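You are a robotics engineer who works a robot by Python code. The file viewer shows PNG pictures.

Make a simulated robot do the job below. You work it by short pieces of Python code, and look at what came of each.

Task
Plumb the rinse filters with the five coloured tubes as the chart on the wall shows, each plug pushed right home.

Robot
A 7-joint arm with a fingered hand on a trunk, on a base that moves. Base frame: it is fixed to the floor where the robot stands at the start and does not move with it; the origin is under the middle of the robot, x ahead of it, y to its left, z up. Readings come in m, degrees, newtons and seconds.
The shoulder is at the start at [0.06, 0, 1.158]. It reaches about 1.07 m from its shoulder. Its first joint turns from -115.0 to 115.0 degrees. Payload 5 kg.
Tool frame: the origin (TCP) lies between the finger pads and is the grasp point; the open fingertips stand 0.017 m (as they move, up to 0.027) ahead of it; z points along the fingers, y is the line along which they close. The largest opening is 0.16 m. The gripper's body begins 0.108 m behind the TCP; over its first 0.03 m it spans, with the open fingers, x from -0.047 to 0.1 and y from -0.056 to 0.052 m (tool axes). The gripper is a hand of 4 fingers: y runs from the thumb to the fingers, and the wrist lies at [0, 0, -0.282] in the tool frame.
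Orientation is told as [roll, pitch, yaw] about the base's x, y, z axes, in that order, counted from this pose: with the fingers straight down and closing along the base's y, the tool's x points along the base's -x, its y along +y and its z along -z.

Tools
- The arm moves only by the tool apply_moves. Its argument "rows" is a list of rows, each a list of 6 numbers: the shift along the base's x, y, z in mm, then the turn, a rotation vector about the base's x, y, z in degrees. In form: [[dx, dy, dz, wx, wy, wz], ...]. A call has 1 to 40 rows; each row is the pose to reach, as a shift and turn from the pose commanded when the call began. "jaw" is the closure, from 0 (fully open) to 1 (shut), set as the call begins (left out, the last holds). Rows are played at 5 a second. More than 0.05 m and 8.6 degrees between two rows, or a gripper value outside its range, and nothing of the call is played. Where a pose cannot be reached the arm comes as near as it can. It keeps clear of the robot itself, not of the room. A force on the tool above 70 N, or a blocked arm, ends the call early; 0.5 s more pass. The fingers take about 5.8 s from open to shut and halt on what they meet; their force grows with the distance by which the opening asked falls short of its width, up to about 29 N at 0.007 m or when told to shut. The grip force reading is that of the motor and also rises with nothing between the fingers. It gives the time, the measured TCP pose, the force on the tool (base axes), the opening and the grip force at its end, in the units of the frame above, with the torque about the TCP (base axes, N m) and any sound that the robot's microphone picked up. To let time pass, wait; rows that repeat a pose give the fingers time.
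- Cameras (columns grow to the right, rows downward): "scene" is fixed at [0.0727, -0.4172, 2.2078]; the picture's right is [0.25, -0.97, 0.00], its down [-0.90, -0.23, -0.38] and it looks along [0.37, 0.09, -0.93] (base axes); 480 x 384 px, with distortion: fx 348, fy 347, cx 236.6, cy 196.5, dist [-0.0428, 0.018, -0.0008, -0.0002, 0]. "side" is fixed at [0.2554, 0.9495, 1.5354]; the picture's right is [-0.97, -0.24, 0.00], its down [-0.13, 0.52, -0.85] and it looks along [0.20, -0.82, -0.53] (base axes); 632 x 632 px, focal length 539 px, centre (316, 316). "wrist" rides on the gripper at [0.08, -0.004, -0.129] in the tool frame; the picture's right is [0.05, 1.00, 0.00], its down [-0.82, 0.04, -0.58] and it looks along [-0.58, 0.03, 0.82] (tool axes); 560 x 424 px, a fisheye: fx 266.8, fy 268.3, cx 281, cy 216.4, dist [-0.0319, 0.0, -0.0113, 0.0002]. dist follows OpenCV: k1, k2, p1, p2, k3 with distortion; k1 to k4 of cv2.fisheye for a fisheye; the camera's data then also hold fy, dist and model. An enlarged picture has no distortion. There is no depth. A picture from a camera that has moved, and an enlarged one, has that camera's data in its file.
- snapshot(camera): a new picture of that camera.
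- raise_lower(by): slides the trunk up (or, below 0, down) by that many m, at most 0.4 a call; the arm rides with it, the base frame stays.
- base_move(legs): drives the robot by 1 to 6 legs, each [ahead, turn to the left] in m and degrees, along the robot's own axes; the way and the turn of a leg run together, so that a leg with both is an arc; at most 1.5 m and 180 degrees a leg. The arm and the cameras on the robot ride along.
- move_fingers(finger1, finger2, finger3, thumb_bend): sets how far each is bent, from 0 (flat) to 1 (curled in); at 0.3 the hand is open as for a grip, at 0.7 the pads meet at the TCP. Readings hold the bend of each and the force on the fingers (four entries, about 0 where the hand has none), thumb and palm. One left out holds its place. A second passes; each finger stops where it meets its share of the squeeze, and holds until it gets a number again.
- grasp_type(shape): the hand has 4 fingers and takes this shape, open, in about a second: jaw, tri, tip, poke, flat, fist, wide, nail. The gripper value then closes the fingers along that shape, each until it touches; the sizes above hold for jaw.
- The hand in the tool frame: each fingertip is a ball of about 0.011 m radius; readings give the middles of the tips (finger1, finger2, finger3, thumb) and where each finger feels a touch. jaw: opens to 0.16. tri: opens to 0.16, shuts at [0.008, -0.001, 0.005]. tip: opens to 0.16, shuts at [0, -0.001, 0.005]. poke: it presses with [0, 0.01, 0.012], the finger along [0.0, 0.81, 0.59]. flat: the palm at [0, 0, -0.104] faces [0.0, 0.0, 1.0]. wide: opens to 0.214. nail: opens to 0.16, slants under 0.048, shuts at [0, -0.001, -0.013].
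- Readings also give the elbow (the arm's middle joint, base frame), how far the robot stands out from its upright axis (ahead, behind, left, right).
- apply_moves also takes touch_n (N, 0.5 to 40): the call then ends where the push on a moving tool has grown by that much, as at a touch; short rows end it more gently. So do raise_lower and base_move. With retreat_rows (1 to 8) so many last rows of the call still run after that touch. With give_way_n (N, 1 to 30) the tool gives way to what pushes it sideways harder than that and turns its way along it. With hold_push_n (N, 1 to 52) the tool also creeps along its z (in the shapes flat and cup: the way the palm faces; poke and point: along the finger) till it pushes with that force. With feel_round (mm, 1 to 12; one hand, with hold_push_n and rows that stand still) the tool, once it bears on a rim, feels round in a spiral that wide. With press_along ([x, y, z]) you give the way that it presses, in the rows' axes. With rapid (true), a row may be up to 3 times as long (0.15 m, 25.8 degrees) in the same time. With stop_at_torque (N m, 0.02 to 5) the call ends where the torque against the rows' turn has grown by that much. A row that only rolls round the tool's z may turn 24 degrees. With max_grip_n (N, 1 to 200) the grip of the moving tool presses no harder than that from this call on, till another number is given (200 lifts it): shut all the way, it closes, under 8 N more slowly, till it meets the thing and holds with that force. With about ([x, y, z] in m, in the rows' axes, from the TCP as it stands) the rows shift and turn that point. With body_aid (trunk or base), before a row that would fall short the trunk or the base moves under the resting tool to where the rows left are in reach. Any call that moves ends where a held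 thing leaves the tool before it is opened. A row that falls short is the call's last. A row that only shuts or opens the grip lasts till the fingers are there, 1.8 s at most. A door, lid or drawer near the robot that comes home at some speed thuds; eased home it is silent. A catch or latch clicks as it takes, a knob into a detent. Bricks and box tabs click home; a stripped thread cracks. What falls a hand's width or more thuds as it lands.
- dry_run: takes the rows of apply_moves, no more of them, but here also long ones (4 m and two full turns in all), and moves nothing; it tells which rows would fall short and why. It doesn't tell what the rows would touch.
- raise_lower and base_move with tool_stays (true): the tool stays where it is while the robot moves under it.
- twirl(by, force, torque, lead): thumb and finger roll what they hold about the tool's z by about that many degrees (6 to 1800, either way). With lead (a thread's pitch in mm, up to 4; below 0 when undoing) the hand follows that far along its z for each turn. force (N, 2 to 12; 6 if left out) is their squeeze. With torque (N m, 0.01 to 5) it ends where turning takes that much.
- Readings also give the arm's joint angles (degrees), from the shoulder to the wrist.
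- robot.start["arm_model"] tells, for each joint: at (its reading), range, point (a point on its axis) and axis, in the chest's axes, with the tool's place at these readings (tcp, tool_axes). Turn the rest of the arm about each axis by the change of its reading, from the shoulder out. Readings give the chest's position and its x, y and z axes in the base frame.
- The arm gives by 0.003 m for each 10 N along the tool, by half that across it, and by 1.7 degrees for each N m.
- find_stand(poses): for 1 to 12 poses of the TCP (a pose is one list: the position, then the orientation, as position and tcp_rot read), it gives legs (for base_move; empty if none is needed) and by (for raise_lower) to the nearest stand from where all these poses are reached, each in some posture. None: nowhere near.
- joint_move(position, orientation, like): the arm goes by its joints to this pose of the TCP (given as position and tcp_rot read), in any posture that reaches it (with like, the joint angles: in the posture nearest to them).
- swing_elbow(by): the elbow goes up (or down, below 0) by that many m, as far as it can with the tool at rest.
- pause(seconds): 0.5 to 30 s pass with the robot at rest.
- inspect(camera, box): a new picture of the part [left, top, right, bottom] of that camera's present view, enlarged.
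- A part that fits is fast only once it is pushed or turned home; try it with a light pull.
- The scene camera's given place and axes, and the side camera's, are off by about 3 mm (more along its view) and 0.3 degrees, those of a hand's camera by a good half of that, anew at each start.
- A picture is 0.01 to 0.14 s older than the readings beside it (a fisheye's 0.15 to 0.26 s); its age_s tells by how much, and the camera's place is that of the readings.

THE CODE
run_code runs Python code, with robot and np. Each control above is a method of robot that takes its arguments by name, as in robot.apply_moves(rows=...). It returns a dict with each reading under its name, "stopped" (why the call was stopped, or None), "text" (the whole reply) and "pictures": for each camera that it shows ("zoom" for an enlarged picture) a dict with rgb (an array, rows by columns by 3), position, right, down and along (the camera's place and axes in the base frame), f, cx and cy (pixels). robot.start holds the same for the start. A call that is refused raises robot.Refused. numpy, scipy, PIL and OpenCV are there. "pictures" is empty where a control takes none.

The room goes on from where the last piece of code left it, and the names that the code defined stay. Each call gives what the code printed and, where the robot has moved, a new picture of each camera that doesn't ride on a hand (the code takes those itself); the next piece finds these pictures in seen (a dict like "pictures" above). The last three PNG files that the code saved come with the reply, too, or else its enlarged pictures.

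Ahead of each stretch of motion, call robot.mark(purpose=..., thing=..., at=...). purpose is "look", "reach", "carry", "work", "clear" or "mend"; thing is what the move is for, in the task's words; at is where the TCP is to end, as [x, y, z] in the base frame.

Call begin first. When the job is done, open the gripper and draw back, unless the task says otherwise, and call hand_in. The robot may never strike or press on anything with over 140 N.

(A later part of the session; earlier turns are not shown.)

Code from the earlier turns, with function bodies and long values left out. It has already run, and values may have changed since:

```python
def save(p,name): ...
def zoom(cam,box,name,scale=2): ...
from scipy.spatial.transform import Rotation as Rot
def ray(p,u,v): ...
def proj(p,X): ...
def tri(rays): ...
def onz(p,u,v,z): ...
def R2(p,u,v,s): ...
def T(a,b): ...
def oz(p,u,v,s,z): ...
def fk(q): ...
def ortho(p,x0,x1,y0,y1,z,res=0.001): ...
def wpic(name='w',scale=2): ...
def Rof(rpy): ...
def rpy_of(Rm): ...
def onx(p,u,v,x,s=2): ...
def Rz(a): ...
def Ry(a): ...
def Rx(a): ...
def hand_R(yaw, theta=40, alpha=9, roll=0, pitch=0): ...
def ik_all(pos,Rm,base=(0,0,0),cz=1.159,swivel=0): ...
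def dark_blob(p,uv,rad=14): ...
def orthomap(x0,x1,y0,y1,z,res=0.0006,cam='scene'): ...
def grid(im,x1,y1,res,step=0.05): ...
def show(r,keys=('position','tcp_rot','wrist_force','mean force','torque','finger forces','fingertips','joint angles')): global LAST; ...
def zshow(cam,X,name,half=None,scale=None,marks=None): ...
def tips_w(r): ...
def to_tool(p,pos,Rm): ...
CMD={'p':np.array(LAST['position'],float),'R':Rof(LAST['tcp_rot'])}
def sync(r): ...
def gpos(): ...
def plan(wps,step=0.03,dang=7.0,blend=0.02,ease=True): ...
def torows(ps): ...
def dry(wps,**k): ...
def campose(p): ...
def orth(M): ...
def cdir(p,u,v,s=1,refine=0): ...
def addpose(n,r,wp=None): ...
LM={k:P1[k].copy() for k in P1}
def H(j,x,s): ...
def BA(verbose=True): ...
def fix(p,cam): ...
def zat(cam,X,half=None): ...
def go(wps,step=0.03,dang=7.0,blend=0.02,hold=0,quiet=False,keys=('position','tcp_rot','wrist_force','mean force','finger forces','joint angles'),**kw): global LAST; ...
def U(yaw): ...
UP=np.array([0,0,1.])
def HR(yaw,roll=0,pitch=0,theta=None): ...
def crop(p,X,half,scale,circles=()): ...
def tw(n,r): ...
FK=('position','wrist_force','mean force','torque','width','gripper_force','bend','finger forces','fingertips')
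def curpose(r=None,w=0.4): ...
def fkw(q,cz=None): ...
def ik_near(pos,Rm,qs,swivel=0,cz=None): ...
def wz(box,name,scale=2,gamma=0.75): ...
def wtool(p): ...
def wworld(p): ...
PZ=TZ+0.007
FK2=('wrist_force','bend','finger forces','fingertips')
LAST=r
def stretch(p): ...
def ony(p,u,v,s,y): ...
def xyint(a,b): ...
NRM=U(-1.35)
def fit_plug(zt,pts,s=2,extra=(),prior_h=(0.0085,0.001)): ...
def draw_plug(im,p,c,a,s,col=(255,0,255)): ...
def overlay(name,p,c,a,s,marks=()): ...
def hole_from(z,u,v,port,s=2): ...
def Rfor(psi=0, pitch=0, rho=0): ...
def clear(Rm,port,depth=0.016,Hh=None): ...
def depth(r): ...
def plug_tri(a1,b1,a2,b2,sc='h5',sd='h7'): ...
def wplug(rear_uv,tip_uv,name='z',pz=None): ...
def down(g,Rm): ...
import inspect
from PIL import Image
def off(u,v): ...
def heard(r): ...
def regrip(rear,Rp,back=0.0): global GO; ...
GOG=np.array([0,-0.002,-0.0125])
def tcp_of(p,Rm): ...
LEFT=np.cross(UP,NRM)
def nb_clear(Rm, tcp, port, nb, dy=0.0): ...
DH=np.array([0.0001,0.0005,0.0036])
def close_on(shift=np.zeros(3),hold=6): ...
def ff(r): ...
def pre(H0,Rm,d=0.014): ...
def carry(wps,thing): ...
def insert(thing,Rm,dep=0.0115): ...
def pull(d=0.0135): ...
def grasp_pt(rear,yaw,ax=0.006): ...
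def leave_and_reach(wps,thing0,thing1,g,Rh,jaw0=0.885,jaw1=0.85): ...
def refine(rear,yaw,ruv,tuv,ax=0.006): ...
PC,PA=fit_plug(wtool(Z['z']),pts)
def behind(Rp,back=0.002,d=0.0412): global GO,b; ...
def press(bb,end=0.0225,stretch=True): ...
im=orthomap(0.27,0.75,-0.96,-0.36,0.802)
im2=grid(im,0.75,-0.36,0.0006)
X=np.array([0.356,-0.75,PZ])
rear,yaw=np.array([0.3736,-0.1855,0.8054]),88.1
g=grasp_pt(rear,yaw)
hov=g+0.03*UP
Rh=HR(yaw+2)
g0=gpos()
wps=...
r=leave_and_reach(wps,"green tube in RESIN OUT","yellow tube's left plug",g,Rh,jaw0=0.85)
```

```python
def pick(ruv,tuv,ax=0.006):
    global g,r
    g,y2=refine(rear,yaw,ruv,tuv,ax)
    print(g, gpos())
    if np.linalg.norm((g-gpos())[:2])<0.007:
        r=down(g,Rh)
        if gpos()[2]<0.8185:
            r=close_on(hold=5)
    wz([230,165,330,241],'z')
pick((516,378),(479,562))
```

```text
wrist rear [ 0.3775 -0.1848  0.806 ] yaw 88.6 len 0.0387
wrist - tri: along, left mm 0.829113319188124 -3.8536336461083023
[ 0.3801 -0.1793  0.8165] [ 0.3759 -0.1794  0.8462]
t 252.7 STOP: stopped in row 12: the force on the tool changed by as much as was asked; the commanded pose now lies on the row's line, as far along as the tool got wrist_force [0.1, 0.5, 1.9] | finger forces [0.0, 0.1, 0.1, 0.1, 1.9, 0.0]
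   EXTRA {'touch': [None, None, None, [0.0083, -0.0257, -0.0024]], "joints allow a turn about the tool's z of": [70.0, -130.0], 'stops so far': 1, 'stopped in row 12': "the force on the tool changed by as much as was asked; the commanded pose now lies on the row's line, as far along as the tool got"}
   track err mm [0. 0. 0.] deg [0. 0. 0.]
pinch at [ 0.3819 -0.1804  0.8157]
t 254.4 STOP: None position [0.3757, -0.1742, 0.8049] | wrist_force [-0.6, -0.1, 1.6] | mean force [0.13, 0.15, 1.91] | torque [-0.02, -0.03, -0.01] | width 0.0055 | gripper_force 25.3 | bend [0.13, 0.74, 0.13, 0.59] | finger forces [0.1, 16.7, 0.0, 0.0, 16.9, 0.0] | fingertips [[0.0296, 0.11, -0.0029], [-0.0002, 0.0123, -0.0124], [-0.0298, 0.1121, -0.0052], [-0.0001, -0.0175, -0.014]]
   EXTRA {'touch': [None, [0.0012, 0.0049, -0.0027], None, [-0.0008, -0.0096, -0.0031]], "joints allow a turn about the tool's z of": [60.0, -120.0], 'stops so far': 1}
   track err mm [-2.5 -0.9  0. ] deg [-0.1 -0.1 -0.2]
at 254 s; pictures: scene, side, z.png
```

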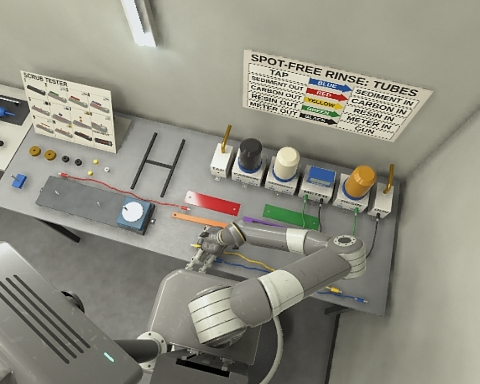

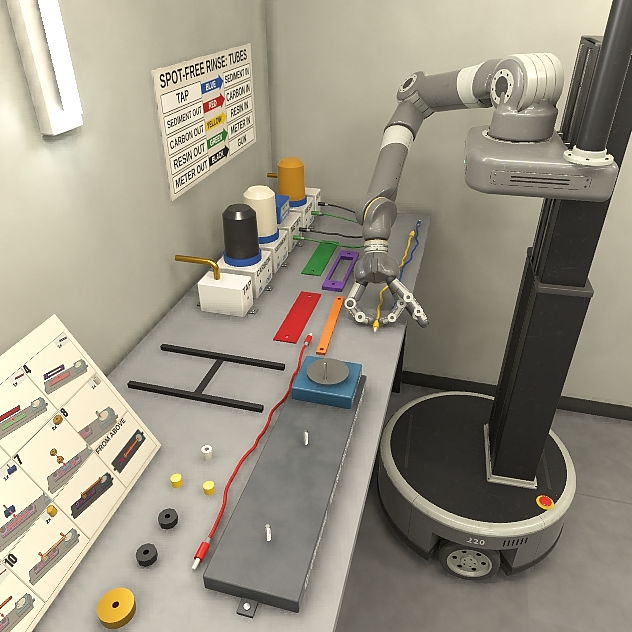

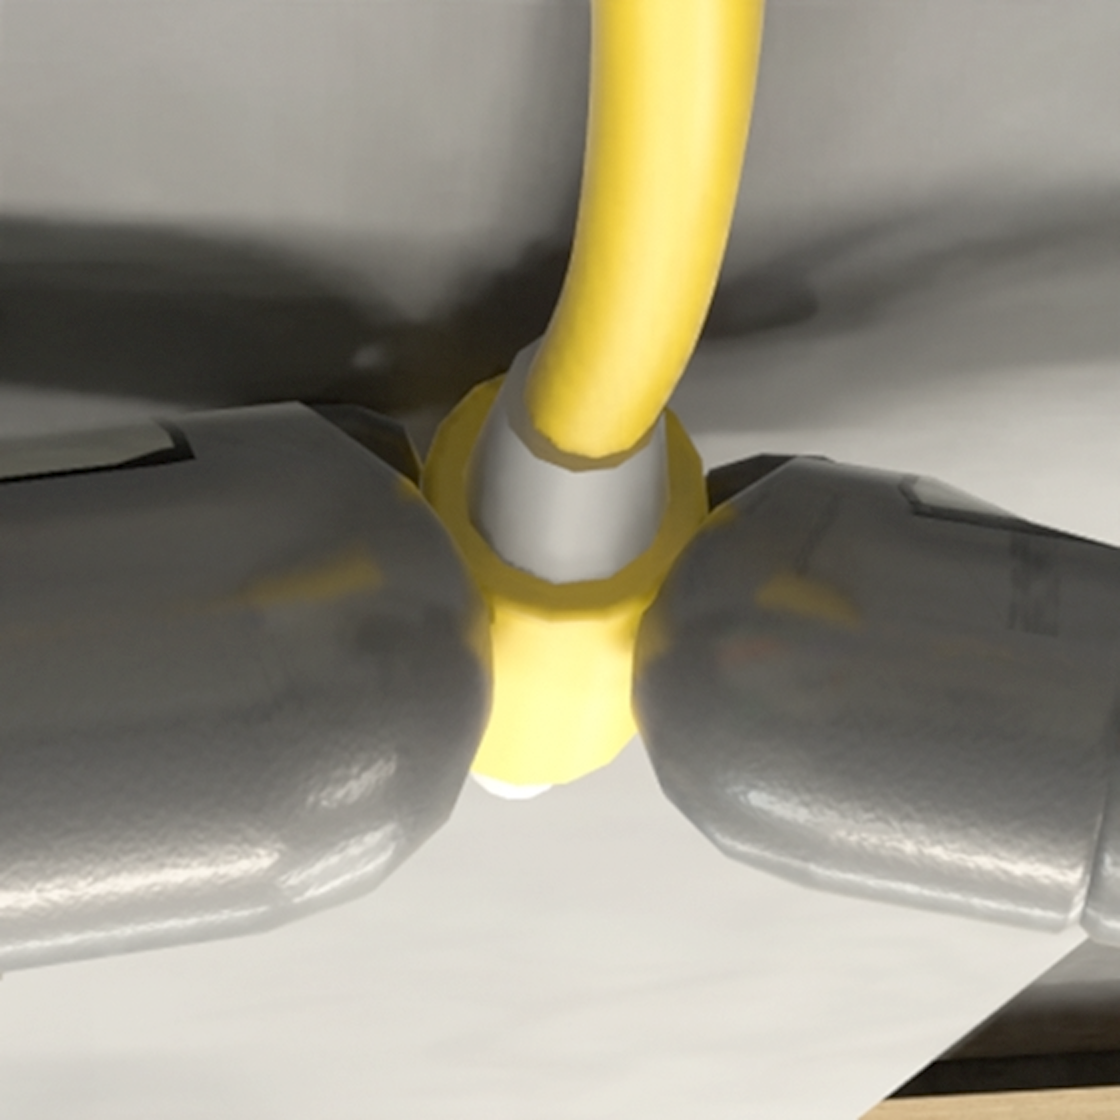

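```python
port='CO'; H0=LM[port]+DH
ANG=(1.5,1.3,11.5); Rm=Rfor(*ANG)
tgt=pre(H0,Rm,0.016); g0=gpos()
wps=[(g0+0.015*UP,None,0.008),(np.array([0.395,-0.19,0.885]),HR(84,0,2),0.03),(np.array([0.50,-0.235,0.965]),HR(55,0,10),0.035),(np.array([0.60,-0.255,0.965]),HR(22,2,8),0.035),(tgt-0.03*NRM+0.025*UP+0.01*LEFT,Rm,0.03),(tgt,Rm,0.014)]
dry(wps)
r=carry(wps,"yellow tube's left plug to CARBON OUT")
```

```text
would fall short: row 14, 15, 16, 17, 18, 19, 20, 21 (row 14: the arm would meet the robot's body; short by 0.009 m and 3.0 degrees; another posture of the arm reaches the last pose; with body_aid the robot looks for a place from which the rows are in reach)
fingertips at the last pose, as now bent (base frame): [[0.626, -0.216, 0.844], [0.65, -0.316, 0.85], [0.674, -0.219, 0.881], [0.65, -0.344, 0.846]]
t 255.4 STOP: None wrist_force [-1.0, -0.4, 1.6] | bend [0.07, 0.74, 0.01, 0.59] | finger forces [0.1, 20.2, 0.0, 0.0, 20.4, 0.0] | fingertips [[0.0303, 0.1196, -0.0089], [-0.0002, 0.0123, -0.0124], [-0.0296, 0.1257, -0.0164], [-0.0001, -0.0175, -0.014]]
   EXTRA {'touch': [None, [-0.0006, 0.006, -0.003], None, [-0.0011, -0.0093, -0.0028]], 'stops so far': 1}
t 258.7 STOP: SHORT position [0.6005, -0.2512, 0.9485] | wrist_force [1.1, -0.1, -0.1] | torque [0.01, -0.05, 0.02] | width 0.1249 | gripper_force 19.0 | bend [0.06, 0.74, 0.01, 0.59] | finger forces [0.1, 19.7, 0.0, 0.0, 19.4, 0.0] | fingertips [[0.0305, 0.1193, -0.0096], [-0.0002, 0.0123, -0.0124], [-0.0296, 0.1257, -0.0164], [0.0, -0.0172, -0.0131]] | joint angles [79.0, 111.7, 64.9, 134.1, -161.6, 57.8, -59.7]
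   EXTRA {'touch': [None, [0.0001, 0.0051, -0.0024], None, [-0.0007, -0.009, -0.0024]], 'out of reach, approached as far as the arm can': "row 14 (row 14: the arm would meet the robot's body; short by 0.008 m and 2.0 degrees)", "joints allow a turn about the tool's z of": [0.0, -130.0], 'stops so far': 1}
   track err mm [0. 0. 0.] deg [0. 0. 0.]
at 259 s; pictures: scene, side, z.png, w.png
```

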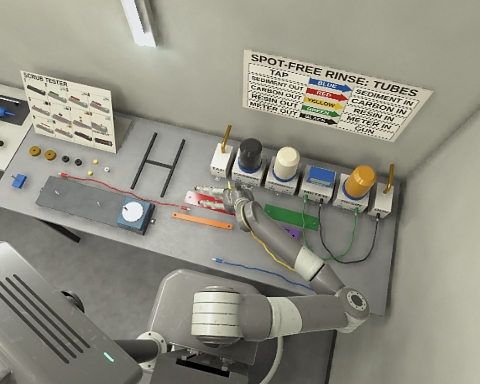

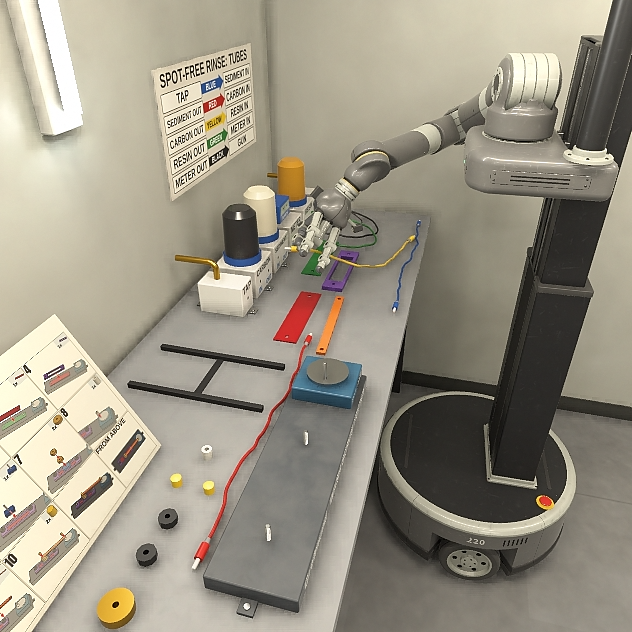

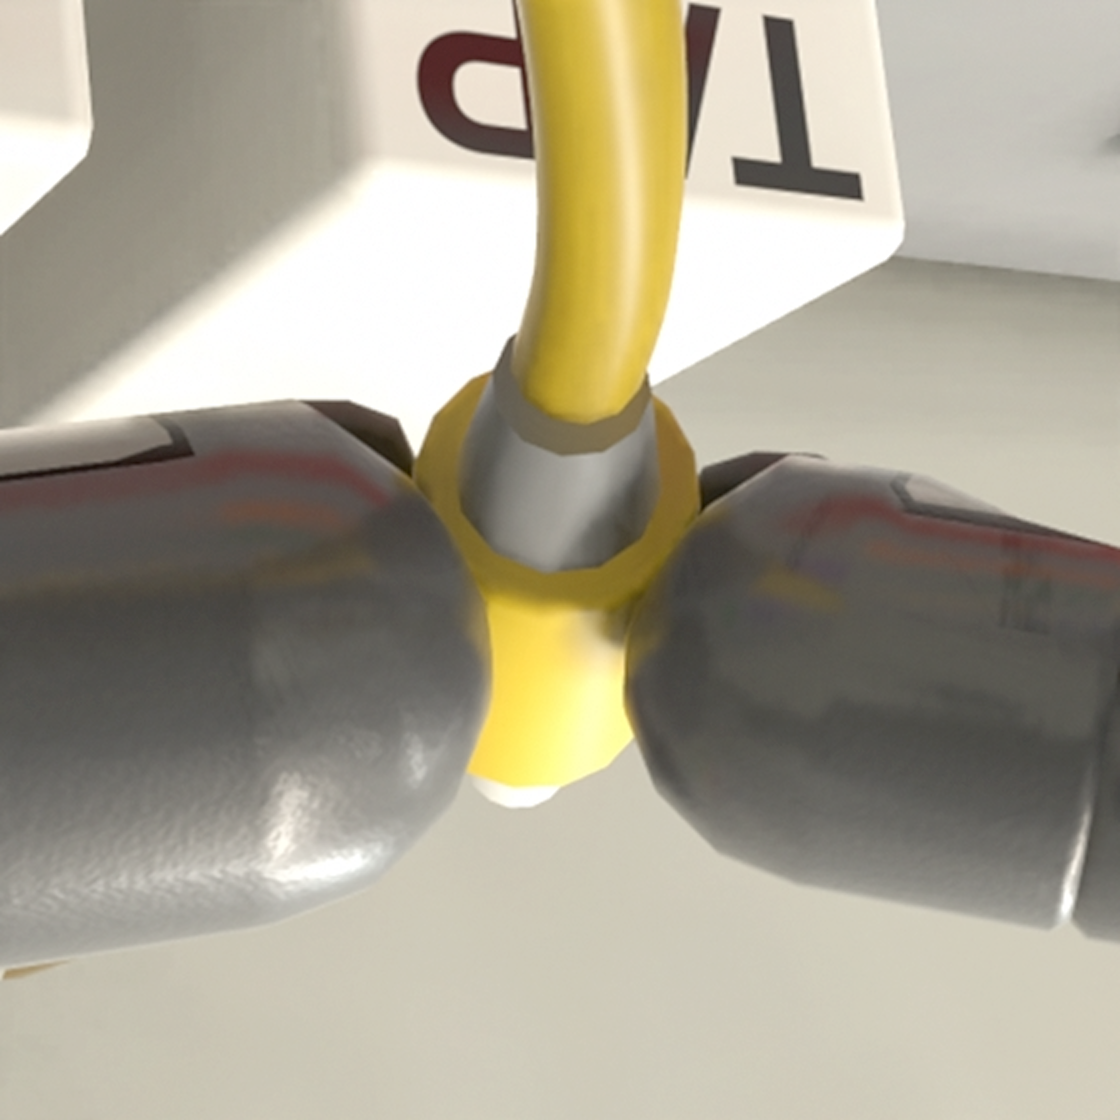

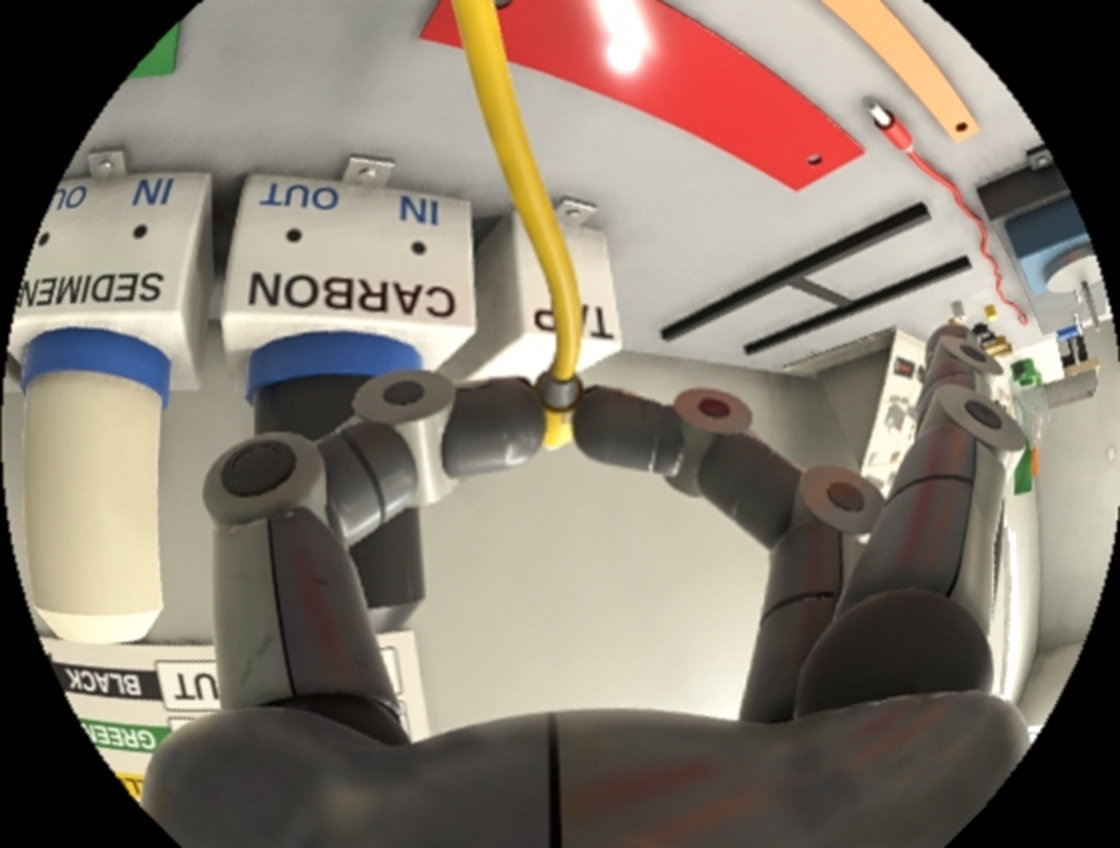

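```python
am=robot.start['arm_model']
print([j['range'] for j in am['joints']] if 'joints' in am else am)
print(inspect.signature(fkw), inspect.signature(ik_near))
print([l for l in r['text'].split('\n') if l.startswith(('elbow','stands','chest','trunk','tcp'))])
q=np.array([79.0,111.7,64.9,134.1,-161.6,57.8,-59.7])
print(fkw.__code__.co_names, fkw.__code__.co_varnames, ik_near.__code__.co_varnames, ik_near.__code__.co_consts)
```

```text
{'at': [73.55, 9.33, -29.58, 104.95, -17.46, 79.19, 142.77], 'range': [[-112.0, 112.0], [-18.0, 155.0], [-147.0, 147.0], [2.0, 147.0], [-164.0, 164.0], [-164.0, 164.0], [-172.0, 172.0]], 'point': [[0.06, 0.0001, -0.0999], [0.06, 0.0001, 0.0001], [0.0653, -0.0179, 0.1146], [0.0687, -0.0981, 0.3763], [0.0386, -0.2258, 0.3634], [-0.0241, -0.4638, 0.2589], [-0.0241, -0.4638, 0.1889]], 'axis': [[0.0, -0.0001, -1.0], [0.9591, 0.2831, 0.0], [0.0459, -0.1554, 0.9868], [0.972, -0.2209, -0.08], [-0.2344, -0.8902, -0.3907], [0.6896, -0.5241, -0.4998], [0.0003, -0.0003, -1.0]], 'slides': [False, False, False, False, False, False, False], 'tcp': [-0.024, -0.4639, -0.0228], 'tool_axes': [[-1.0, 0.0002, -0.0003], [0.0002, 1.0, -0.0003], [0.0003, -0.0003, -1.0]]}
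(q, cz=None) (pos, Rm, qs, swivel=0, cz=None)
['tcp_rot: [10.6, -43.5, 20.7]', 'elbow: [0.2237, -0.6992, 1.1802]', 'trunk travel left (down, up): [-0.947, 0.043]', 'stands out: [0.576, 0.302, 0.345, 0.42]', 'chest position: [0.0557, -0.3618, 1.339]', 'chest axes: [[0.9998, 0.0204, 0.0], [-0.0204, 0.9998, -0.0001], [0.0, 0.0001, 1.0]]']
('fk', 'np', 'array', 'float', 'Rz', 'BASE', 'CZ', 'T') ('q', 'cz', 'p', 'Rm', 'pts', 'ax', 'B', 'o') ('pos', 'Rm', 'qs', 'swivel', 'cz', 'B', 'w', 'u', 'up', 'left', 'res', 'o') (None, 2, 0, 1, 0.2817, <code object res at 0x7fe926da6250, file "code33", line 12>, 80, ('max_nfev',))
at 259 s; pictures: none, as the robot has not moved
```

```python
from scipy.optimize import least_squares
CH=np.array([0.0557,-0.3618,1.339]); CR=Rot.from_euler('z',1.17,degrees=True).as_matrix()
AT=np.array(am['at']); PT=np.array(am['point']); AX=np.array(am['axis']); AX=AX/np.linalg.norm(AX,axis=1)[:,None]; RG=np.array(am['range'])
def FKm(q,dz=0):
    R=np.eye(3); t=np.zeros(3); P=[]
    for i in range(7):
        P.append(R@PT[i]+t)
        Ri=Rot.from_rotvec(AX[i]*np.radians(q[i]-AT[i])).as_matrix()
        t=R@(PT[i]-Ri@PT[i])+t; R=R@Ri
    c=CH+dz*UP
    return c+CR@(R@np.array(am['tcp'])+t), CR@R@np.array(am['tool_axes']).T, [c+CR@p for p in P]
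def IK3(p,Rm,q0,j3,dz=0):
    def res(x):
        q=np.insert(x,2,j3); pp,RR,_=FKm(q,dz)
        return np.r_[(pp-p)*5,Rot.from_matrix(RR@Rm.T).as_rotvec(),1e-6*(x-np.delete(q0,2))]
    o=least_squares(res,np.delete(q0,2),max_nfev=200)
    return np.insert(o.x,2,j3),np.linalg.norm(o.fun[:6])
pp,RR,P=FKm(q); print(pp,rpy_of(RR),P[3])
def scan(p,Rm,q0,js):
    qq=q0.copy()
    for j3 in js:
        qq,e=IK3(p,Rm,qq,j3); print(np.round(qq,0),round(e,4),'elbow',np.round(FKm(qq)[2][3],3))
    return qq
scan(pp,RR,q,range(65,-50,-10))
print('target'); scan(tgt-Rm@GOG,Rm,q,range(65,-50,-10))
```

```text
[ 0.6011 -0.2531  0.9481] [ 10.6762 -43.4395  20.6184] [ 0.2252 -0.6983  1.1806]
[  79.  112.   65.  134. -162.   58.  -60.] 0.0 elbow [ 0.224 -0.698  1.178]
[  64.   86.   55.  134. -173.   42.  -16.] 0.0 elbow [ 0.32  -0.691  1.343]
[  52.   72.   45.  134. -191.   39.   17.] 0.0 elbow [ 0.375 -0.635  1.434]
[  41.   63.   35.  134. -205.   41.   40.] 0.0 elbow [ 0.407 -0.571  1.487]
[  30.   57.   25.  134. -215.   45.   56.] 0.0 elbow [ 0.427 -0.51   1.518]
[  19.   54.   15.  134. -222.   50.   68.] 0.0 elbow [ 0.439 -0.452  1.535]
[   8.   53.    5.  134. -227.   55.   77.] 0.0 elbow [ 0.445 -0.397  1.543]
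[  -3.   53.   -5.  134. -231.   61.   84.] 0.0 elbow [ 0.446 -0.342  1.543]
[ -13.   54.  -15.  134. -234.   67.   91.] 0.0 elbow [ 0.443 -0.286  1.535]
[ -24.   57.  -25.  134. -237.   74.   97.] 0.0 elbow [ 0.434 -0.227  1.518]
[ -35.   63.  -35.  134. -239.   82.  104.] 0.0 elbow [ 0.418 -0.165  1.487]
[ -47.   72.  -45.  134. -240.   92.  112.] 0.0 elbow [ 0.389 -0.101  1.434]
target
[  79.  125.   65.  118. -172.   66.  -51.] 0.0 elbow [ 0.216 -0.654  1.105]
[  65.  102.   55.  118. -171.   53.  -16.] 0.0 elbow [ 0.311 -0.681  1.237]
[  53.   88.   45.  118. -177.   46.   12.] 0.0 elbow [ 0.378 -0.647  1.327]
[  42.   78.   35.  118. -185.   43.   35.] 0.0 elbow [ 0.424 -0.593  1.386]
[  31.   72.   25.  118. -194.   42.   56.] 0.0 elbow [ 0.454 -0.532  1.424]
[  20.   68.   15.  118. -202.   44.   73.] 0.0 elbow [ 0.473 -0.471  1.446]
[   9.   67.    5.  118. -209.   47.   88.] 0.0 elbow [ 0.483 -0.409  1.456]
[  -1.   67.   -5.  118. -214.   50.  100.] 0.0 elbow [ 0.486 -0.347  1.456]
[ -12.   68.  -15.  118. -218.   55.  112.] 0.0 elbow [ 0.482 -0.284  1.446]
[ -23.   72.  -25.  118. -222.   60.  123.] 0.0 elbow [ 0.469 -0.221  1.424]
[ -34.   78.  -35.  118. -224.   66.  134.] 0.0 elbow [ 0.444 -0.158  1.387]
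[ -45.   88.  -45.  118. -225.   74.  147.] 0.0 elbow [ 0.404 -0.1    1.327]
at 259 s; pictures: none, as the robot has not moved
```

```python
HP=np.array([(0,-0.002,-0.0125),(-0.025,-0.002,0.015),(-0.03,0.1255,-0.0155),(0.03,0.1255,-0.0155),(0,-0.068,-0.053),(-0.066,0,-0.108),(0.1,0,-0.129)])
RT=np.array([0.345,-0.70,0.803])
def jsim(q0,q1,verbose=True):
    out=[]
    for t in np.linspace(0,1,11):
        qq=q0+(q1-q0)*t; p_,R_,P=FKm(qq); W=p_+HP@R_.T; a=R_@PA
        out.append(np.linalg.norm(W[0]-RT))
        if verbose: print('%.1f'%t,'pinch',np.round(W[0],3),'plug yaw %.0f pitch %.0f roll %.0f'%(np.degrees(np.arctan2(a[1],a[0])),np.degrees(np.arcsin(a[2])),np.degrees(np.arcsin(R_[2,1]))),'maxx %.3f minz %.3f'%(W[:,0].max(),W[:,2].min()),'dist R %.3f'%out[-1])
    return max(out)
for endp in [np.array([0.60,-0.33,0.92]),np.array([0.59,-0.37,0.95])]:
  for j3 in [35,20,5]:
    q1,e=IK3(endp-Rm@GOG,Rm,np.array([30,70,j3,125,-15,-43,-120.]),j3)
    print('== end',endp,np.round(q1),e); jsim(q,q1)
```

```text
== end [ 0.6  -0.33  0.92] [  43.   66.   35.  132.   17.  -47. -115.] 5.5630422409271085e-08
0.0 pinch [ 0.595 -0.26   0.957] plug yaw 25 pitch 9 roll 8 maxx 0.628 minz 0.954 dist R 0.529
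0.1 pinch [ 0.539 -0.208  0.943] plug yaw 36 pitch 6 roll 16 maxx 0.566 minz 0.938 dist R 0.547
0.2 pinch [ 0.489 -0.171  0.943] plug yaw 43 pitch 5 roll 25 maxx 0.525 minz 0.939 dist R 0.566
0.3 pinch [ 0.454 -0.147  0.953] plug yaw 46 pitch 5 roll 33 maxx 0.494 minz 0.943 dist R 0.583
0.4 pinch [ 0.44  -0.133  0.964] plug yaw 45 pitch 5 roll 40 maxx 0.487 minz 0.945 dist R 0.598
0.5 pinch [ 0.447 -0.128  0.971] plug yaw 41 pitch 5 roll 44 maxx 0.494 minz 0.947 dist R 0.604
0.6 pinch [ 0.47  -0.136  0.968] plug yaw 34 pitch 3 roll 45 maxx 0.511 minz 0.943 dist R 0.601
0.7 pinch [ 0.503 -0.159  0.956] plug yaw 26 pitch 2 roll 42 maxx 0.534 minz 0.936 dist R 0.584
0.8 pinch [ 0.54  -0.199  0.939] plug yaw 17 pitch 1 roll 35 maxx 0.573 minz 0.928 dist R 0.555
0.9 pinch [ 0.575 -0.257  0.925] plug yaw 8 pitch 0 roll 24 maxx 0.610 minz 0.917 dist R 0.513
1.0 pinch [ 0.6  -0.33  0.92] plug yaw 0 pitch 1 roll 11 maxx 0.636 minz 0.913 dist R 0.464
== end [ 0.6  -0.33  0.92] [ 26.  58.  20. 132.   5. -47. -89.] 3.1223643205348386e-09
0.0 pinch [ 0.595 -0.26   0.957] plug yaw 25 pitch 9 roll 8 maxx 0.628 minz 0.954 dist R 0.529
0.1 pinch [ 0.528 -0.202  0.932] plug yaw 36 pitch 4 roll 16 maxx 0.556 minz 0.927 dist R 0.546
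0.2 pinch [ 0.466 -0.166  0.921] plug yaw 44 pitch 1 roll 26 maxx 0.503 minz 0.914 dist R 0.560
0.3 pinch [ 0.418 -0.146  0.919] plug yaw 48 pitch -2 roll 34 maxx 0.468 minz 0.910 dist R 0.571
0.4 pinch [ 0.392 -0.138  0.92 ] plug yaw 48 pitch -5 roll 41 maxx 0.453 minz 0.904 dist R 0.576
0.5 pinch [ 0.389 -0.139  0.919] plug yaw 44 pitch -7 roll 45 maxx 0.454 minz 0.898 dist R 0.575
0.6 pinch [ 0.407 -0.15   0.912] plug yaw 38 pitch -10 roll 44 maxx 0.468 minz 0.893 dist R 0.565
0.7 pinch [ 0.442 -0.173  0.901] plug yaw 29 pitch -11 roll 40 maxx 0.494 minz 0.888 dist R 0.545
0.8 pinch [ 0.49  -0.212  0.894] plug yaw 19 pitch -10 roll 33 maxx 0.527 minz 0.881 dist R 0.517
0.9 pinch [ 0.545 -0.265  0.897] plug yaw 9 pitch -6 roll 23 maxx 0.579 minz 0.886 dist R 0.488
1.0 pinch [ 0.6  -0.33  0.92] plug yaw 0 pitch 1 roll 11 maxx 0.636 minz 0.913 dist R 0.464
== end [ 0.6  -0.33  0.92] [ 10.  55.   5. 132.  -3. -50. -68.] 4.111320030664113e-09
0.0 pinch [ 0.595 -0.26   0.957] plug yaw 25 pitch 9 roll 8 maxx 0.628 minz 0.954 dist R 0.529
0.1 pinch [ 0.516 -0.193  0.922] plug yaw 37 pitch 3 roll 17 maxx 0.543 minz 0.916 dist R 0.548
0.2 pinch [ 0.439 -0.156  0.902] plug yaw 45 pitch -3 roll 27 maxx 0.479 minz 0.893 dist R 0.561
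0.3 pinch [ 0.378 -0.142  0.892] plug yaw 50 pitch -8 roll 36 maxx 0.438 minz 0.881 dist R 0.566
0.4 pinch [ 0.342 -0.142  0.886] plug yaw 50 pitch -13 roll 42 maxx 0.414 minz 0.870 dist R 0.564
0.5 pinch [ 0.332 -0.151  0.879] plug yaw 47 pitch -17 roll 44 maxx 0.410 minz 0.861 dist R 0.554
0.6 pinch [ 0.349 -0.17   0.868] plug yaw 40 pitch -21 roll 42 maxx 0.424 minz 0.850 dist R 0.534
0.7 pinch [ 0.389 -0.197  0.858] plug yaw 30 pitch -22 roll 36 maxx 0.455 minz 0.839 dist R 0.508
0.8 pinch [ 0.449 -0.235  0.857] plug yaw 19 pitch -19 roll 29 maxx 0.498 minz 0.839 dist R 0.479
0.9 pinch [ 0.522 -0.281  0.875] plug yaw 8 pitch -11 roll 20 maxx 0.555 minz 0.861 dist R 0.461
1.0 pinch [ 0.6  -0.33  0.92] plug yaw 0 pitch 1 roll 11 maxx 0.636 minz 0.913 dist R 0.464
== end [ 0.59 -0.37  0.95] [  49.   60.   35.  136.   12.  -41. -114.] 2.697639167274996e-09
0.0 pinch [ 0.595 -0.26   0.957] plug yaw 25 pitch 9 roll 8 maxx 0.628 minz 0.954 dist R 0.529
0.1 pinch [ 0.54  -0.217  0.943] plug yaw 35 pitch 5 roll 15 maxx 0.568 minz 0.938 dist R 0.539
0.2 pinch [ 0.491 -0.187  0.942] plug yaw 42 pitch 4 roll 23 maxx 0.526 minz 0.937 dist R 0.551
0.3 pinch [ 0.456 -0.169  0.95 ] plug yaw 46 pitch 3 roll 31 maxx 0.495 minz 0.944 dist R 0.562
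0.4 pinch [ 0.44  -0.16   0.961] plug yaw 45 pitch 3 roll 37 maxx 0.485 minz 0.947 dist R 0.571
0.5 pinch [ 0.444 -0.159  0.969] plug yaw 41 pitch 3 roll 41 maxx 0.490 minz 0.950 dist R 0.574
0.6 pinch [ 0.464 -0.17   0.971] plug yaw 35 pitch 2 roll 42 maxx 0.505 minz 0.950 dist R 0.568
0.7 pinch [ 0.495 -0.195  0.965] plug yaw 27 pitch 1 roll 39 maxx 0.527 minz 0.948 dist R 0.551
0.8 pinch [ 0.531 -0.237  0.955] plug yaw 18 pitch -0 roll 33 maxx 0.563 minz 0.947 dist R 0.521
0.9 pinch [ 0.565 -0.296  0.948] plug yaw 9 pitch -0 roll 23 maxx 0.599 minz 0.940 dist R 0.482
1.0 pinch [ 0.59 -0.37  0.95] plug yaw 0 pitch 1 roll 11 maxx 0.626 minz 0.943 dist R 0.437
== end [ 0.59 -0.37  0.95] [ 33.  53.  20. 136.  -2. -43. -88.] 1.9177179914954865e-09
0.0 pinch [ 0.595 -0.26   0.957] plug yaw 25 pitch 9 roll 8 maxx 0.628 minz 0.954 dist R 0.529
0.1 pinch [ 0.53  -0.21   0.933] plug yaw 36 pitch 4 roll 15 maxx 0.558 minz 0.927 dist R 0.539
0.2 pinch [ 0.47  -0.181  0.921] plug yaw 43 pitch 0 roll 24 maxx 0.506 minz 0.914 dist R 0.547
0.3 pinch [ 0.424 -0.167  0.918] plug yaw 47 pitch -3 roll 32 maxx 0.471 minz 0.910 dist R 0.551
0.4 pinch [ 0.397 -0.164  0.92 ] plug yaw 47 pitch -5 roll 38 maxx 0.455 minz 0.908 dist R 0.552
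0.5 pinch [ 0.393 -0.169  0.921] plug yaw 44 pitch -8 roll 41 maxx 0.454 minz 0.905 dist R 0.546
0.6 pinch [ 0.408 -0.183  0.919] plug yaw 38 pitch -10 roll 41 maxx 0.467 minz 0.903 dist R 0.534
0.7 pinch [ 0.441 -0.209  0.914] plug yaw 29 pitch -11 roll 38 maxx 0.491 minz 0.902 dist R 0.512
0.8 pinch [ 0.486 -0.249  0.913] plug yaw 19 pitch -10 roll 31 maxx 0.523 minz 0.900 dist R 0.485
0.9 pinch [ 0.538 -0.304  0.923] plug yaw 9 pitch -6 roll 22 maxx 0.572 minz 0.912 dist R 0.457
1.0 pinch [ 0.59 -0.37  0.95] plug yaw 0 pitch 1 roll 11 maxx 0.626 minz 0.943 dist R 0.437
== end [ 0.59 -0.37  0.95] [ 17.  50.   5. 136. -11. -47. -68.] 3.6865747077361826e-09
0.0 pinch [ 0.595 -0.26   0.957] plug yaw 25 pitch 9 roll 8 maxx 0.628 minz 0.954 dist R 0.529
0.1 pinch [ 0.519 -0.201  0.923] plug yaw 36 pitch 3 roll 16 maxx 0.546 minz 0.917 dist R 0.542
0.2 pinch [ 0.445 -0.17   0.903] plug yaw 44 pitch -2 roll 25 maxx 0.483 minz 0.894 dist R 0.548
0.3 pinch [ 0.386 -0.161  0.893] plug yaw 49 pitch -7 roll 33 maxx 0.442 minz 0.882 dist R 0.548
0.4 pinch [ 0.351 -0.165  0.888] plug yaw 50 pitch -12 roll 39 maxx 0.419 minz 0.875 dist R 0.542
0.5 pinch [ 0.341 -0.178  0.884] plug yaw 46 pitch -17 roll 42 maxx 0.414 minz 0.869 dist R 0.528
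0.6 pinch [ 0.355 -0.199  0.879] plug yaw 40 pitch -20 roll 40 maxx 0.428 minz 0.862 dist R 0.507
0.7 pinch [ 0.393 -0.229  0.875] plug yaw 30 pitch -21 roll 35 maxx 0.456 minz 0.857 dist R 0.479
0.8 pinch [ 0.449 -0.269  0.88 ] plug yaw 19 pitch -18 roll 28 maxx 0.497 minz 0.863 dist R 0.450
0.9 pinch [ 0.518 -0.317  0.903] plug yaw 9 pitch -10 roll 20 maxx 0.551 minz 0.889 dist R 0.432
1.0 pinch [ 0.59 -0.37  0.95] plug yaw 0 pitch 1 roll 11 maxx 0.626 minz 0.943 dist R 0.437
at 259 s; pictures: none, as the robot has not moved
```

```python
endp=np.array([0.60,-0.345,0.93])
q1,e=IK3(endp-Rm@GOG,Rm,np.array([30,70,32,125,-15,-43,-120.]),32); print(q1,e,jsim(q,q1,False))
robot.mark(purpose='carry',thing="yellow tube's left plug to CARBON OUT",at=tcp_of(tgt,Rm))
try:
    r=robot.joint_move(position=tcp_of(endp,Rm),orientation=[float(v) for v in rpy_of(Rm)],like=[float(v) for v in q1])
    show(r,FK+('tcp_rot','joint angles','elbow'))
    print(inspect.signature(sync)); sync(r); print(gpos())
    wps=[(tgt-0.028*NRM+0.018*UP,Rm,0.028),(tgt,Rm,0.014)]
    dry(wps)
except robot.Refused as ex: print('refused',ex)
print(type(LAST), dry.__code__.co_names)
```

```text
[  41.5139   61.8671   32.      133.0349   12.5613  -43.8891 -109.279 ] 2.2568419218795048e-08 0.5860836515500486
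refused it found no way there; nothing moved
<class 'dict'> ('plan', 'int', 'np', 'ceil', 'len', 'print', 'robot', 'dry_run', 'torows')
at 259 s; pictures: scene, side
```

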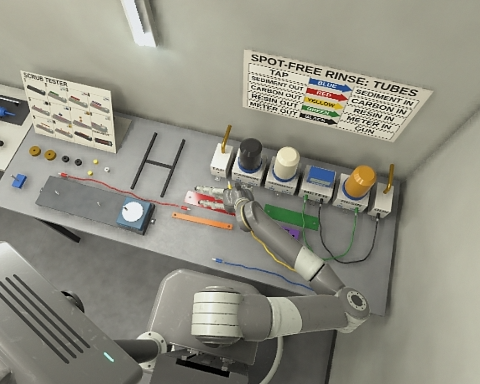

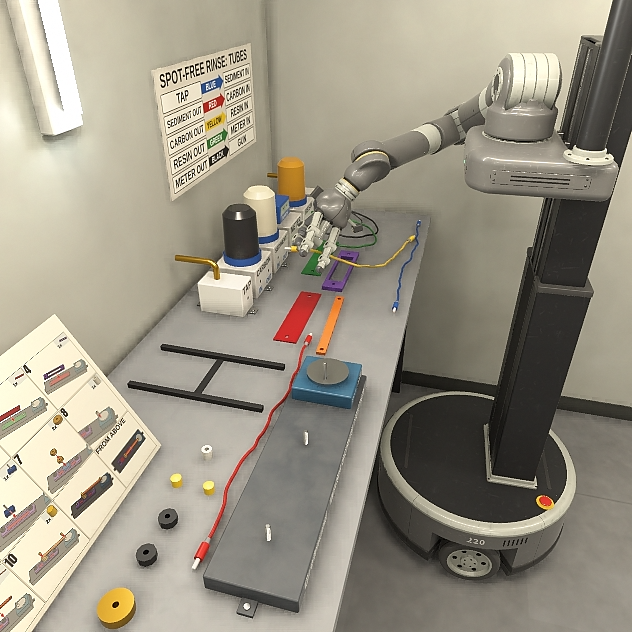

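```python
def jdev(q0,q1):
    ps=np.array([FKm(q0+(q1-q0)*t)[0] for t in np.linspace(0,1,21)])
    a,b_=ps[0],ps[-1]; u=b_-a
    s=np.clip((ps-a)@u/(u@u),0,1)
    return np.linalg.norm(ps-a-s[:,None]*u,axis=1).max(), min(a[2],b_[2])-ps[:,2].min()
cands=[]
for endp in [(0.60,-0.345,0.93),(0.60,-0.39,0.93),(0.58,-0.36,0.92),(0.55,-0.34,0.92),(0.60,-0.34,0.89)]:
  for pit in [0,12,20]:
    for j3 in [30,42]:
        Re=Rot.from_rotvec(np.radians(pit)*LEFT).as_matrix()@Rm
        q1,e=IK3(np.array(endp)-Re@GOG,Re,np.array([30,70,j3,125,-15,-43,-120.]),j3)
        print(endp,pit,np.round(q1),np.round(jdev(q,q1),3),round(jsim(q,q1,False),3))
```

```text
(0.6, -0.345, 0.93) 0 [  39.   61.   30.  133.   11.  -44. -106.] [0.215 0.007] 0.582
(0.6, -0.345, 0.93) 0 [  53.   70.   42.  133.   23.  -46. -129.] [0.19 0.  ] 0.611
(0.6, -0.345, 0.93) 12 [  36.   56.   30.  128.   23.  -23. -120.] [0.211 0.015] 0.544
(0.6, -0.345, 0.93) 12 [  48.   63.   42.  128.   45.  -30. -147.] [0.186 0.   ] 0.587
(0.6, -0.345, 0.93) 20 [  34.   54.   30.  123.   58.  -12. -156.] [0.222 0.016] 0.542
(0.6, -0.345, 0.93) 20 [  45.   61.   42.  123.   74.  -24. -173.] [0.188 0.   ] 0.586
(0.6, -0.39, 0.93) 0 [  47.   61.   30.  132.    4.  -39. -108.] [0.192 0.007] 0.556
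(0.6, -0.39, 0.93) 0 [  60.   69.   42.  132.   20.  -39. -135.] [0.166 0.   ] 0.583
(0.6, -0.39, 0.93) 12 [  42.   56.   30.  127.   18.  -19. -123.] [0.195 0.016] 0.529
(0.6, -0.39, 0.93) 12 [  54.   63.   42.  127.   46.  -25. -156.] [0.17 0.  ] 0.566
(0.6, -0.39, 0.93) 20 [  40.   55.   30.  122.   67.  -10. -172.] [0.214 0.016] 0.531
(0.6, -0.39, 0.93) 20 [  51.   61.   42.  122.   80.  -22. -186.] [0.176 0.   ] 0.572
(0.58, -0.36, 0.92) 0 [  44.   63.   30.  135.    9.  -46. -108.] [0.215 0.002] 0.583
(0.58, -0.36, 0.92) 0 [  58.   73.   42.  135.   21.  -47. -133.] [0.189 0.   ] 0.61
(0.58, -0.36, 0.92) 12 [  40.   57.   30.  130.   19.  -25. -119.] [0.212 0.008] 0.547
(0.58, -0.36, 0.92) 12 [  52.   65.   42.  130.   42.  -32. -147.] [0.185 0.   ] 0.587
(0.58, -0.36, 0.92) 20 [  37.   56.   30.  126.   47.  -14. -148.] [0.22  0.009] 0.538
(0.58, -0.36, 0.92) 20 [  49.   63.   42.  126.   68.  -25. -170.] [0.188 0.   ] 0.584
(0.55, -0.34, 0.92) 0 [  43.   64.   30.  139.   12.  -53. -107.] [0.238 0.   ] 0.607
(0.55, -0.34, 0.92) 0 [  58.   75.   42.  139.   23.  -54. -131.] [0.213 0.   ] 0.632
(0.55, -0.34, 0.92) 12 [  38.   57.   30.  135.   20.  -31. -114.] [0.231 0.004] 0.567
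(0.55, -0.34, 0.92) 12 [  51.   66.   42.  135.   39.  -37. -140.] [0.205 0.   ] 0.604
(0.55, -0.34, 0.92) 20 [  36.   55.   30.  131.   37.  -18. -133.] [0.231 0.007] 0.549
(0.55, -0.34, 0.92) 20 [  48.   62.   42.  131.   59.  -28. -158.] [0.203 0.   ] 0.594
(0.6, -0.34, 0.89) 0 [  40.   68.   30.  129.   11.  -47. -109.] [0.216 0.   ] 0.596
(0.6, -0.34, 0.89) 0 [  54.   79.   42.  129.   23.  -49. -134.] [0.189 0.   ] 0.623
(0.6, -0.34, 0.89) 12 [  36.   63.   30.  125.   23.  -27. -122.] [0.213 0.004] 0.561
(0.6, -0.34, 0.89) 12 [  49.   71.   42.  125.   43.  -34. -148.] [0.185 0.   ] 0.601
(0.6, -0.34, 0.89) 20 [  34.   61.   30.  120.   50.  -16. -149.] [0.219 0.005] 0.552
(0.6, -0.34, 0.89) 20 [  46.   69.   42.  120.   68.  -28. -169.] [0.186 0.   ] 0.597
at 259 s; pictures: none, as the robot has not moved
```

```python
endp=np.array([0.60,-0.385,0.93]); Re=Rot.from_rotvec(np.radians(3)*LEFT).as_matrix()@Rm
q1,e=IK3(endp-Re@GOG,Re,np.array([30,70,37,125,-15,-43,-120.]),37); print(q1,e,jdev(q,q1),jsim(q,q1,False))
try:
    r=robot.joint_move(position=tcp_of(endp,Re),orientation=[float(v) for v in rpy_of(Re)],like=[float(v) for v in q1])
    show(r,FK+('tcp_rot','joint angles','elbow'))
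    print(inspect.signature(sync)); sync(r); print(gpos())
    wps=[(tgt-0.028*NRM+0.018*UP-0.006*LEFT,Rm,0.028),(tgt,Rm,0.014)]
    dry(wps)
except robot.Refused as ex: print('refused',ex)
```

```text
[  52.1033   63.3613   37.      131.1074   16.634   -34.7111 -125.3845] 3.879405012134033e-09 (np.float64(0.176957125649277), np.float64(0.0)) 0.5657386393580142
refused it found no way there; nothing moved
at 259 s; pictures: scene, side
```

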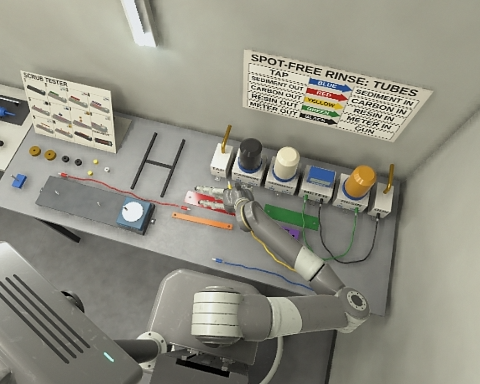

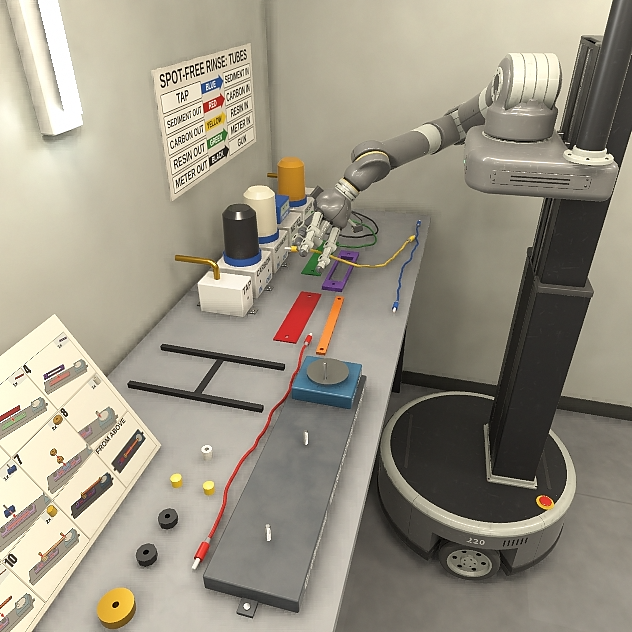

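```python
for pit in [20,26,30,34]:
    Re=Rot.from_rotvec(np.radians(pit)*LEFT).as_matrix()@Rm
    p_=np.array([0.61,-0.34,0.93])
    print('== pitch',pit); dry([(p_,Re,0.03)])
    scan(p_-Re@GOG,Re,np.array([70,90,60,125,-130,40,-80.]),[60,50,40,35,30,25,20,15,10,0])
```

```text
== pitch 20
every row is in reach
fingertips at the last pose, as now bent (base frame): [[0.584, -0.219, 0.945], [0.61, -0.326, 0.932], [0.641, -0.218, 0.968], [0.608, -0.355, 0.927]]
[  59.   79.   60.  122. -123.   49.  -29.] 0.0 elbow [ 0.347 -0.669  1.39 ]
[  51.   68.   50.  122. -117.   34.  -17.] 0.0 elbow [ 0.376 -0.622  1.461]
[  42.   60.   40.  122. -116.   22.   -5.] 0.0 elbow [ 0.397 -0.571  1.506]
[  38.   57.   35.  122. -118.   16.    3.] 0.0 elbow [ 0.404 -0.546  1.522]
[  33.   55.   30.  122. -123.   12.   14.] 0.0 elbow [ 0.411 -0.521  1.535]
[  29.   53.   25.  122. -136.    8.   31.] 0.0 elbow [ 0.416 -0.497  1.545]
[  24.   51.   20.  122. -167.    6.   65.] 0.0 elbow [ 0.421 -0.473  1.553]
[  19.   50.   15.  122. -207.    6.  108.] 0.0 elbow [ 0.424 -0.45   1.558]
[  15.   49.   10.  122. -232.    9.  133.] 0.0 elbow [ 0.427 -0.428  1.562]
[   5.   49.    0.  122. -250.   16.  152.] 0.0 elbow [ 0.432 -0.383  1.565]
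== pitch 26
every row is in reach
fingertips at the last pose, as now bent (base frame): [[0.586, -0.219, 0.948], [0.61, -0.326, 0.932], [0.645, -0.218, 0.965], [0.608, -0.355, 0.927]]
[  57.   78.   60.  117. -110.   50.  -37.] 0.0 elbow [ 0.36  -0.657  1.4  ]
[ 49.  67.  50. 117. -99.  35. -32.] 0.0 elbow [ 0.384 -0.612  1.464]
[ 41.  60.  40. 117. -88.  23. -31.] 0.0 elbow [ 0.402 -0.564  1.507]
[ 36.  57.  35. 117. -81.  18. -32.] 0.0 elbow [ 0.409 -0.539  1.522]
[ 32.  55.  30. 117. -71.  13. -37.] 0.0 elbow [ 0.414 -0.516  1.534]
[ 28.  53.  25. 117. -57.   9. -47.] 0.0 elbow [ 0.419 -0.492  1.544]
[ 23.  51.  20. 117. -30.   6. -70.] 0.0 elbow [ 0.423 -0.47   1.551]
[  19.   50.   15.  117.   12.    6. -110.] 0.0 elbow [ 0.426 -0.447  1.556]
[  14.   50.   10.  117.   44.    8. -140.] 0.0 elbow [ 0.429 -0.425  1.56 ]
[   5.   49.    0.  117.   67.   15. -163.] 0.0 elbow [ 0.433 -0.382  1.563]
== pitch 30
every row is in reach
fingertips at the last pose, as now bent (base frame): [[0.587, -0.219, 0.949], [0.61, -0.326, 0.932], [0.647, -0.219, 0.962], [0.608, -0.355, 0.927]]
[  55.   78.   60.  114. -103.   52.  -43.] 0.0 elbow [ 0.368 -0.649  1.403]
[ 48.  68.  50. 114. -89.  38. -41.] 0.0 elbow [ 0.39  -0.606  1.463]
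[ 40.  60.  40. 114. -74.  27. -44.] 0.0 elbow [ 0.406 -0.559  1.504]
[ 36.  58.  35. 114. -65.  22. -49.] 0.0 elbow [ 0.412 -0.536  1.519]
[ 31.  55.  30. 114. -53.  18. -56.] 0.0 elbow [ 0.418 -0.513  1.531]
[ 27.  53.  25. 114. -38.  15. -67.] 0.0 elbow [ 0.422 -0.49   1.541]
[ 23.  52.  20. 114. -20.  13. -82.] 0.0 elbow [ 0.426 -0.468  1.548]
[  18.   51.   15.  114.   -0.   13. -100.] 0.0 elbow [ 0.429 -0.446  1.553]
[  14.   50.   10.  114.   18.   14. -117.] 0.0 elbow [ 0.432 -0.424  1.557]
[   5.   50.    0.  114.   44.   18. -141.] 0.0 elbow [ 0.435 -0.382  1.56 ]
== pitch 34
every row is in reach
fingertips at the last pose, as now bent (base frame): [[0.589, -0.219, 0.951], [0.61, -0.326, 0.932], [0.649, -0.219, 0.96], [0.608, -0.355, 0.927]]
[ 53.  78.  60. 111. -96.  55. -49.] 0.0 elbow [ 0.376 -0.642  1.402]
[ 46.  68.  50. 111. -81.  42. -49.] 0.0 elbow [ 0.396 -0.601  1.46 ]
[ 39.  61.  40. 111. -65.  32. -55.] 0.0 elbow [ 0.411 -0.555  1.5  ]
[ 35.  58.  35. 111. -55.  28. -60.] 0.0 elbow [ 0.417 -0.533  1.515]
[ 31.  56.  30. 111. -44.  24. -67.] 0.0 elbow [ 0.422 -0.51   1.526]
[ 26.  54.  25. 111. -32.  22. -76.] 0.0 elbow [ 0.426 -0.488  1.536]
[ 22.  53.  20. 111. -19.  21. -86.] 0.0 elbow [ 0.43  -0.466  1.543]
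[ 18.  52.  15. 111.  -5.  20. -98.] 0.0 elbow [ 0.433 -0.445  1.548]
[  14.   51.   10.  111.    8.   21. -109.] 0.0 elbow [ 0.435 -0.423  1.552]
[   5.   51.    0.  111.   29.   24. -128.] 0.0 elbow [ 0.439 -0.381  1.555]
at 259 s; pictures: scene, side
```

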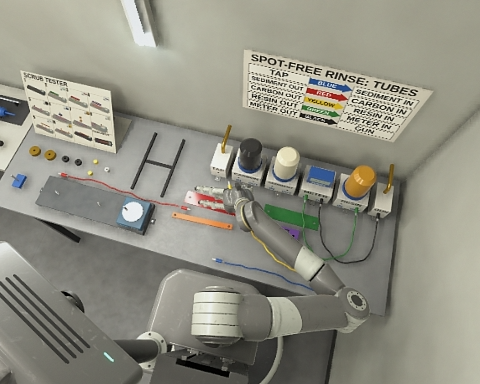

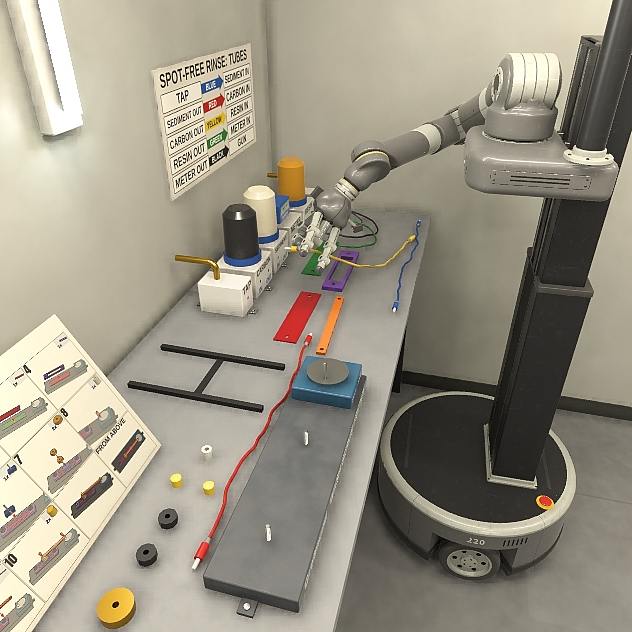

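```python
def val(r,key):
    for l in r['text'].split('\n'):
        if l.startswith(key+':'): return np.array(eval(l.split(':',1)[1]))
Re=Rot.from_rotvec(np.radians(27)*LEFT).as_matrix()@Rm
p_=np.array([0.612,-0.335,0.93])
robot.mark(purpose='mend',thing="raise the elbow to carry the yellow plug on to CARBON OUT",at=tcp_of(p_,Re))
r=go([(p_,Re,0.025)],keys=FK2+('joint angles','elbow'))
qn=val(r,'joint angles')
qt,e=IK3(p_-Re@GOG,Re,np.array([28,53,24,117,-50,10,-50.]),23); ze=FKm(qt)[2][3][2]; print(qt,ze)
r=robot.swing_elbow(by=float(ze-val(r,'elbow')[2])); show(r,('position','tcp_rot','finger forces','joint angles','elbow'))
wps=[(tgt-0.025*NRM+0.02*UP,Rm,0.02),(tgt,Rm,0.014)]
print(CMD['p'],rpy_of(CMD['R'])); dry(wps)
```

```text
t 260.7 STOP: None wrist_force [0.9, 0.1, -0.3] | bend [0.06, 0.74, 0.01, 0.59] | finger forces [0.1, 19.7, 0.0, 0.0, 19.2, 0.0] | fingertips [[0.0305, 0.1193, -0.0096], [-0.0002, 0.0123, -0.0124], [-0.0296, 0.1257, -0.0164], [0.0, -0.0172, -0.0131]] | joint angles [65.6, 104.1, 77.2, 116.3, -133.3, 83.8, -55.7] | elbow [0.3127, -0.6809, 1.2367]
   EXTRA {'touch': [None, [0.0, 0.005, -0.0033], None, [-0.0001, -0.0092, -0.0026]], "joints allow a turn about the tool's z of": [30.0, -130.0], 'stops so far': 1}
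   track err mm [-1.  -0.7 -1.3] deg [-0.2  0.1 -0.2]
[ 24.964   52.506   23.     116.3401 -41.7933   9.5807 -60.0445] 1.5457642124210567
t 263.7 STOP: None position [0.6135, -0.3296, 0.918] | tcp_rot [12.0, -8.3, -4.9] | finger forces [0.0, 19.7, 0.0, 0.0, 19.4, 0.0] | joint angles [28.1, 53.7, 26.7, 116.4, -57.0, 11.9, -47.6] | elbow [0.4206, -0.4951, 1.5389]
   EXTRA {'touch': [None, [0.0002, 0.0049, -0.0035], None, [-0.0007, -0.0094, -0.0033]], 'stops so far': 1}
[ 0.6141 -0.3306  0.9183] [12.0814 -8.163  -4.8639]
every row is in reach
fingertips at the last pose, as now bent (base frame): [[0.623, -0.209, 0.853], [0.65, -0.316, 0.851], [0.668, -0.208, 0.894], [0.651, -0.345, 0.846]]
at 264 s; pictures: scene, side
```

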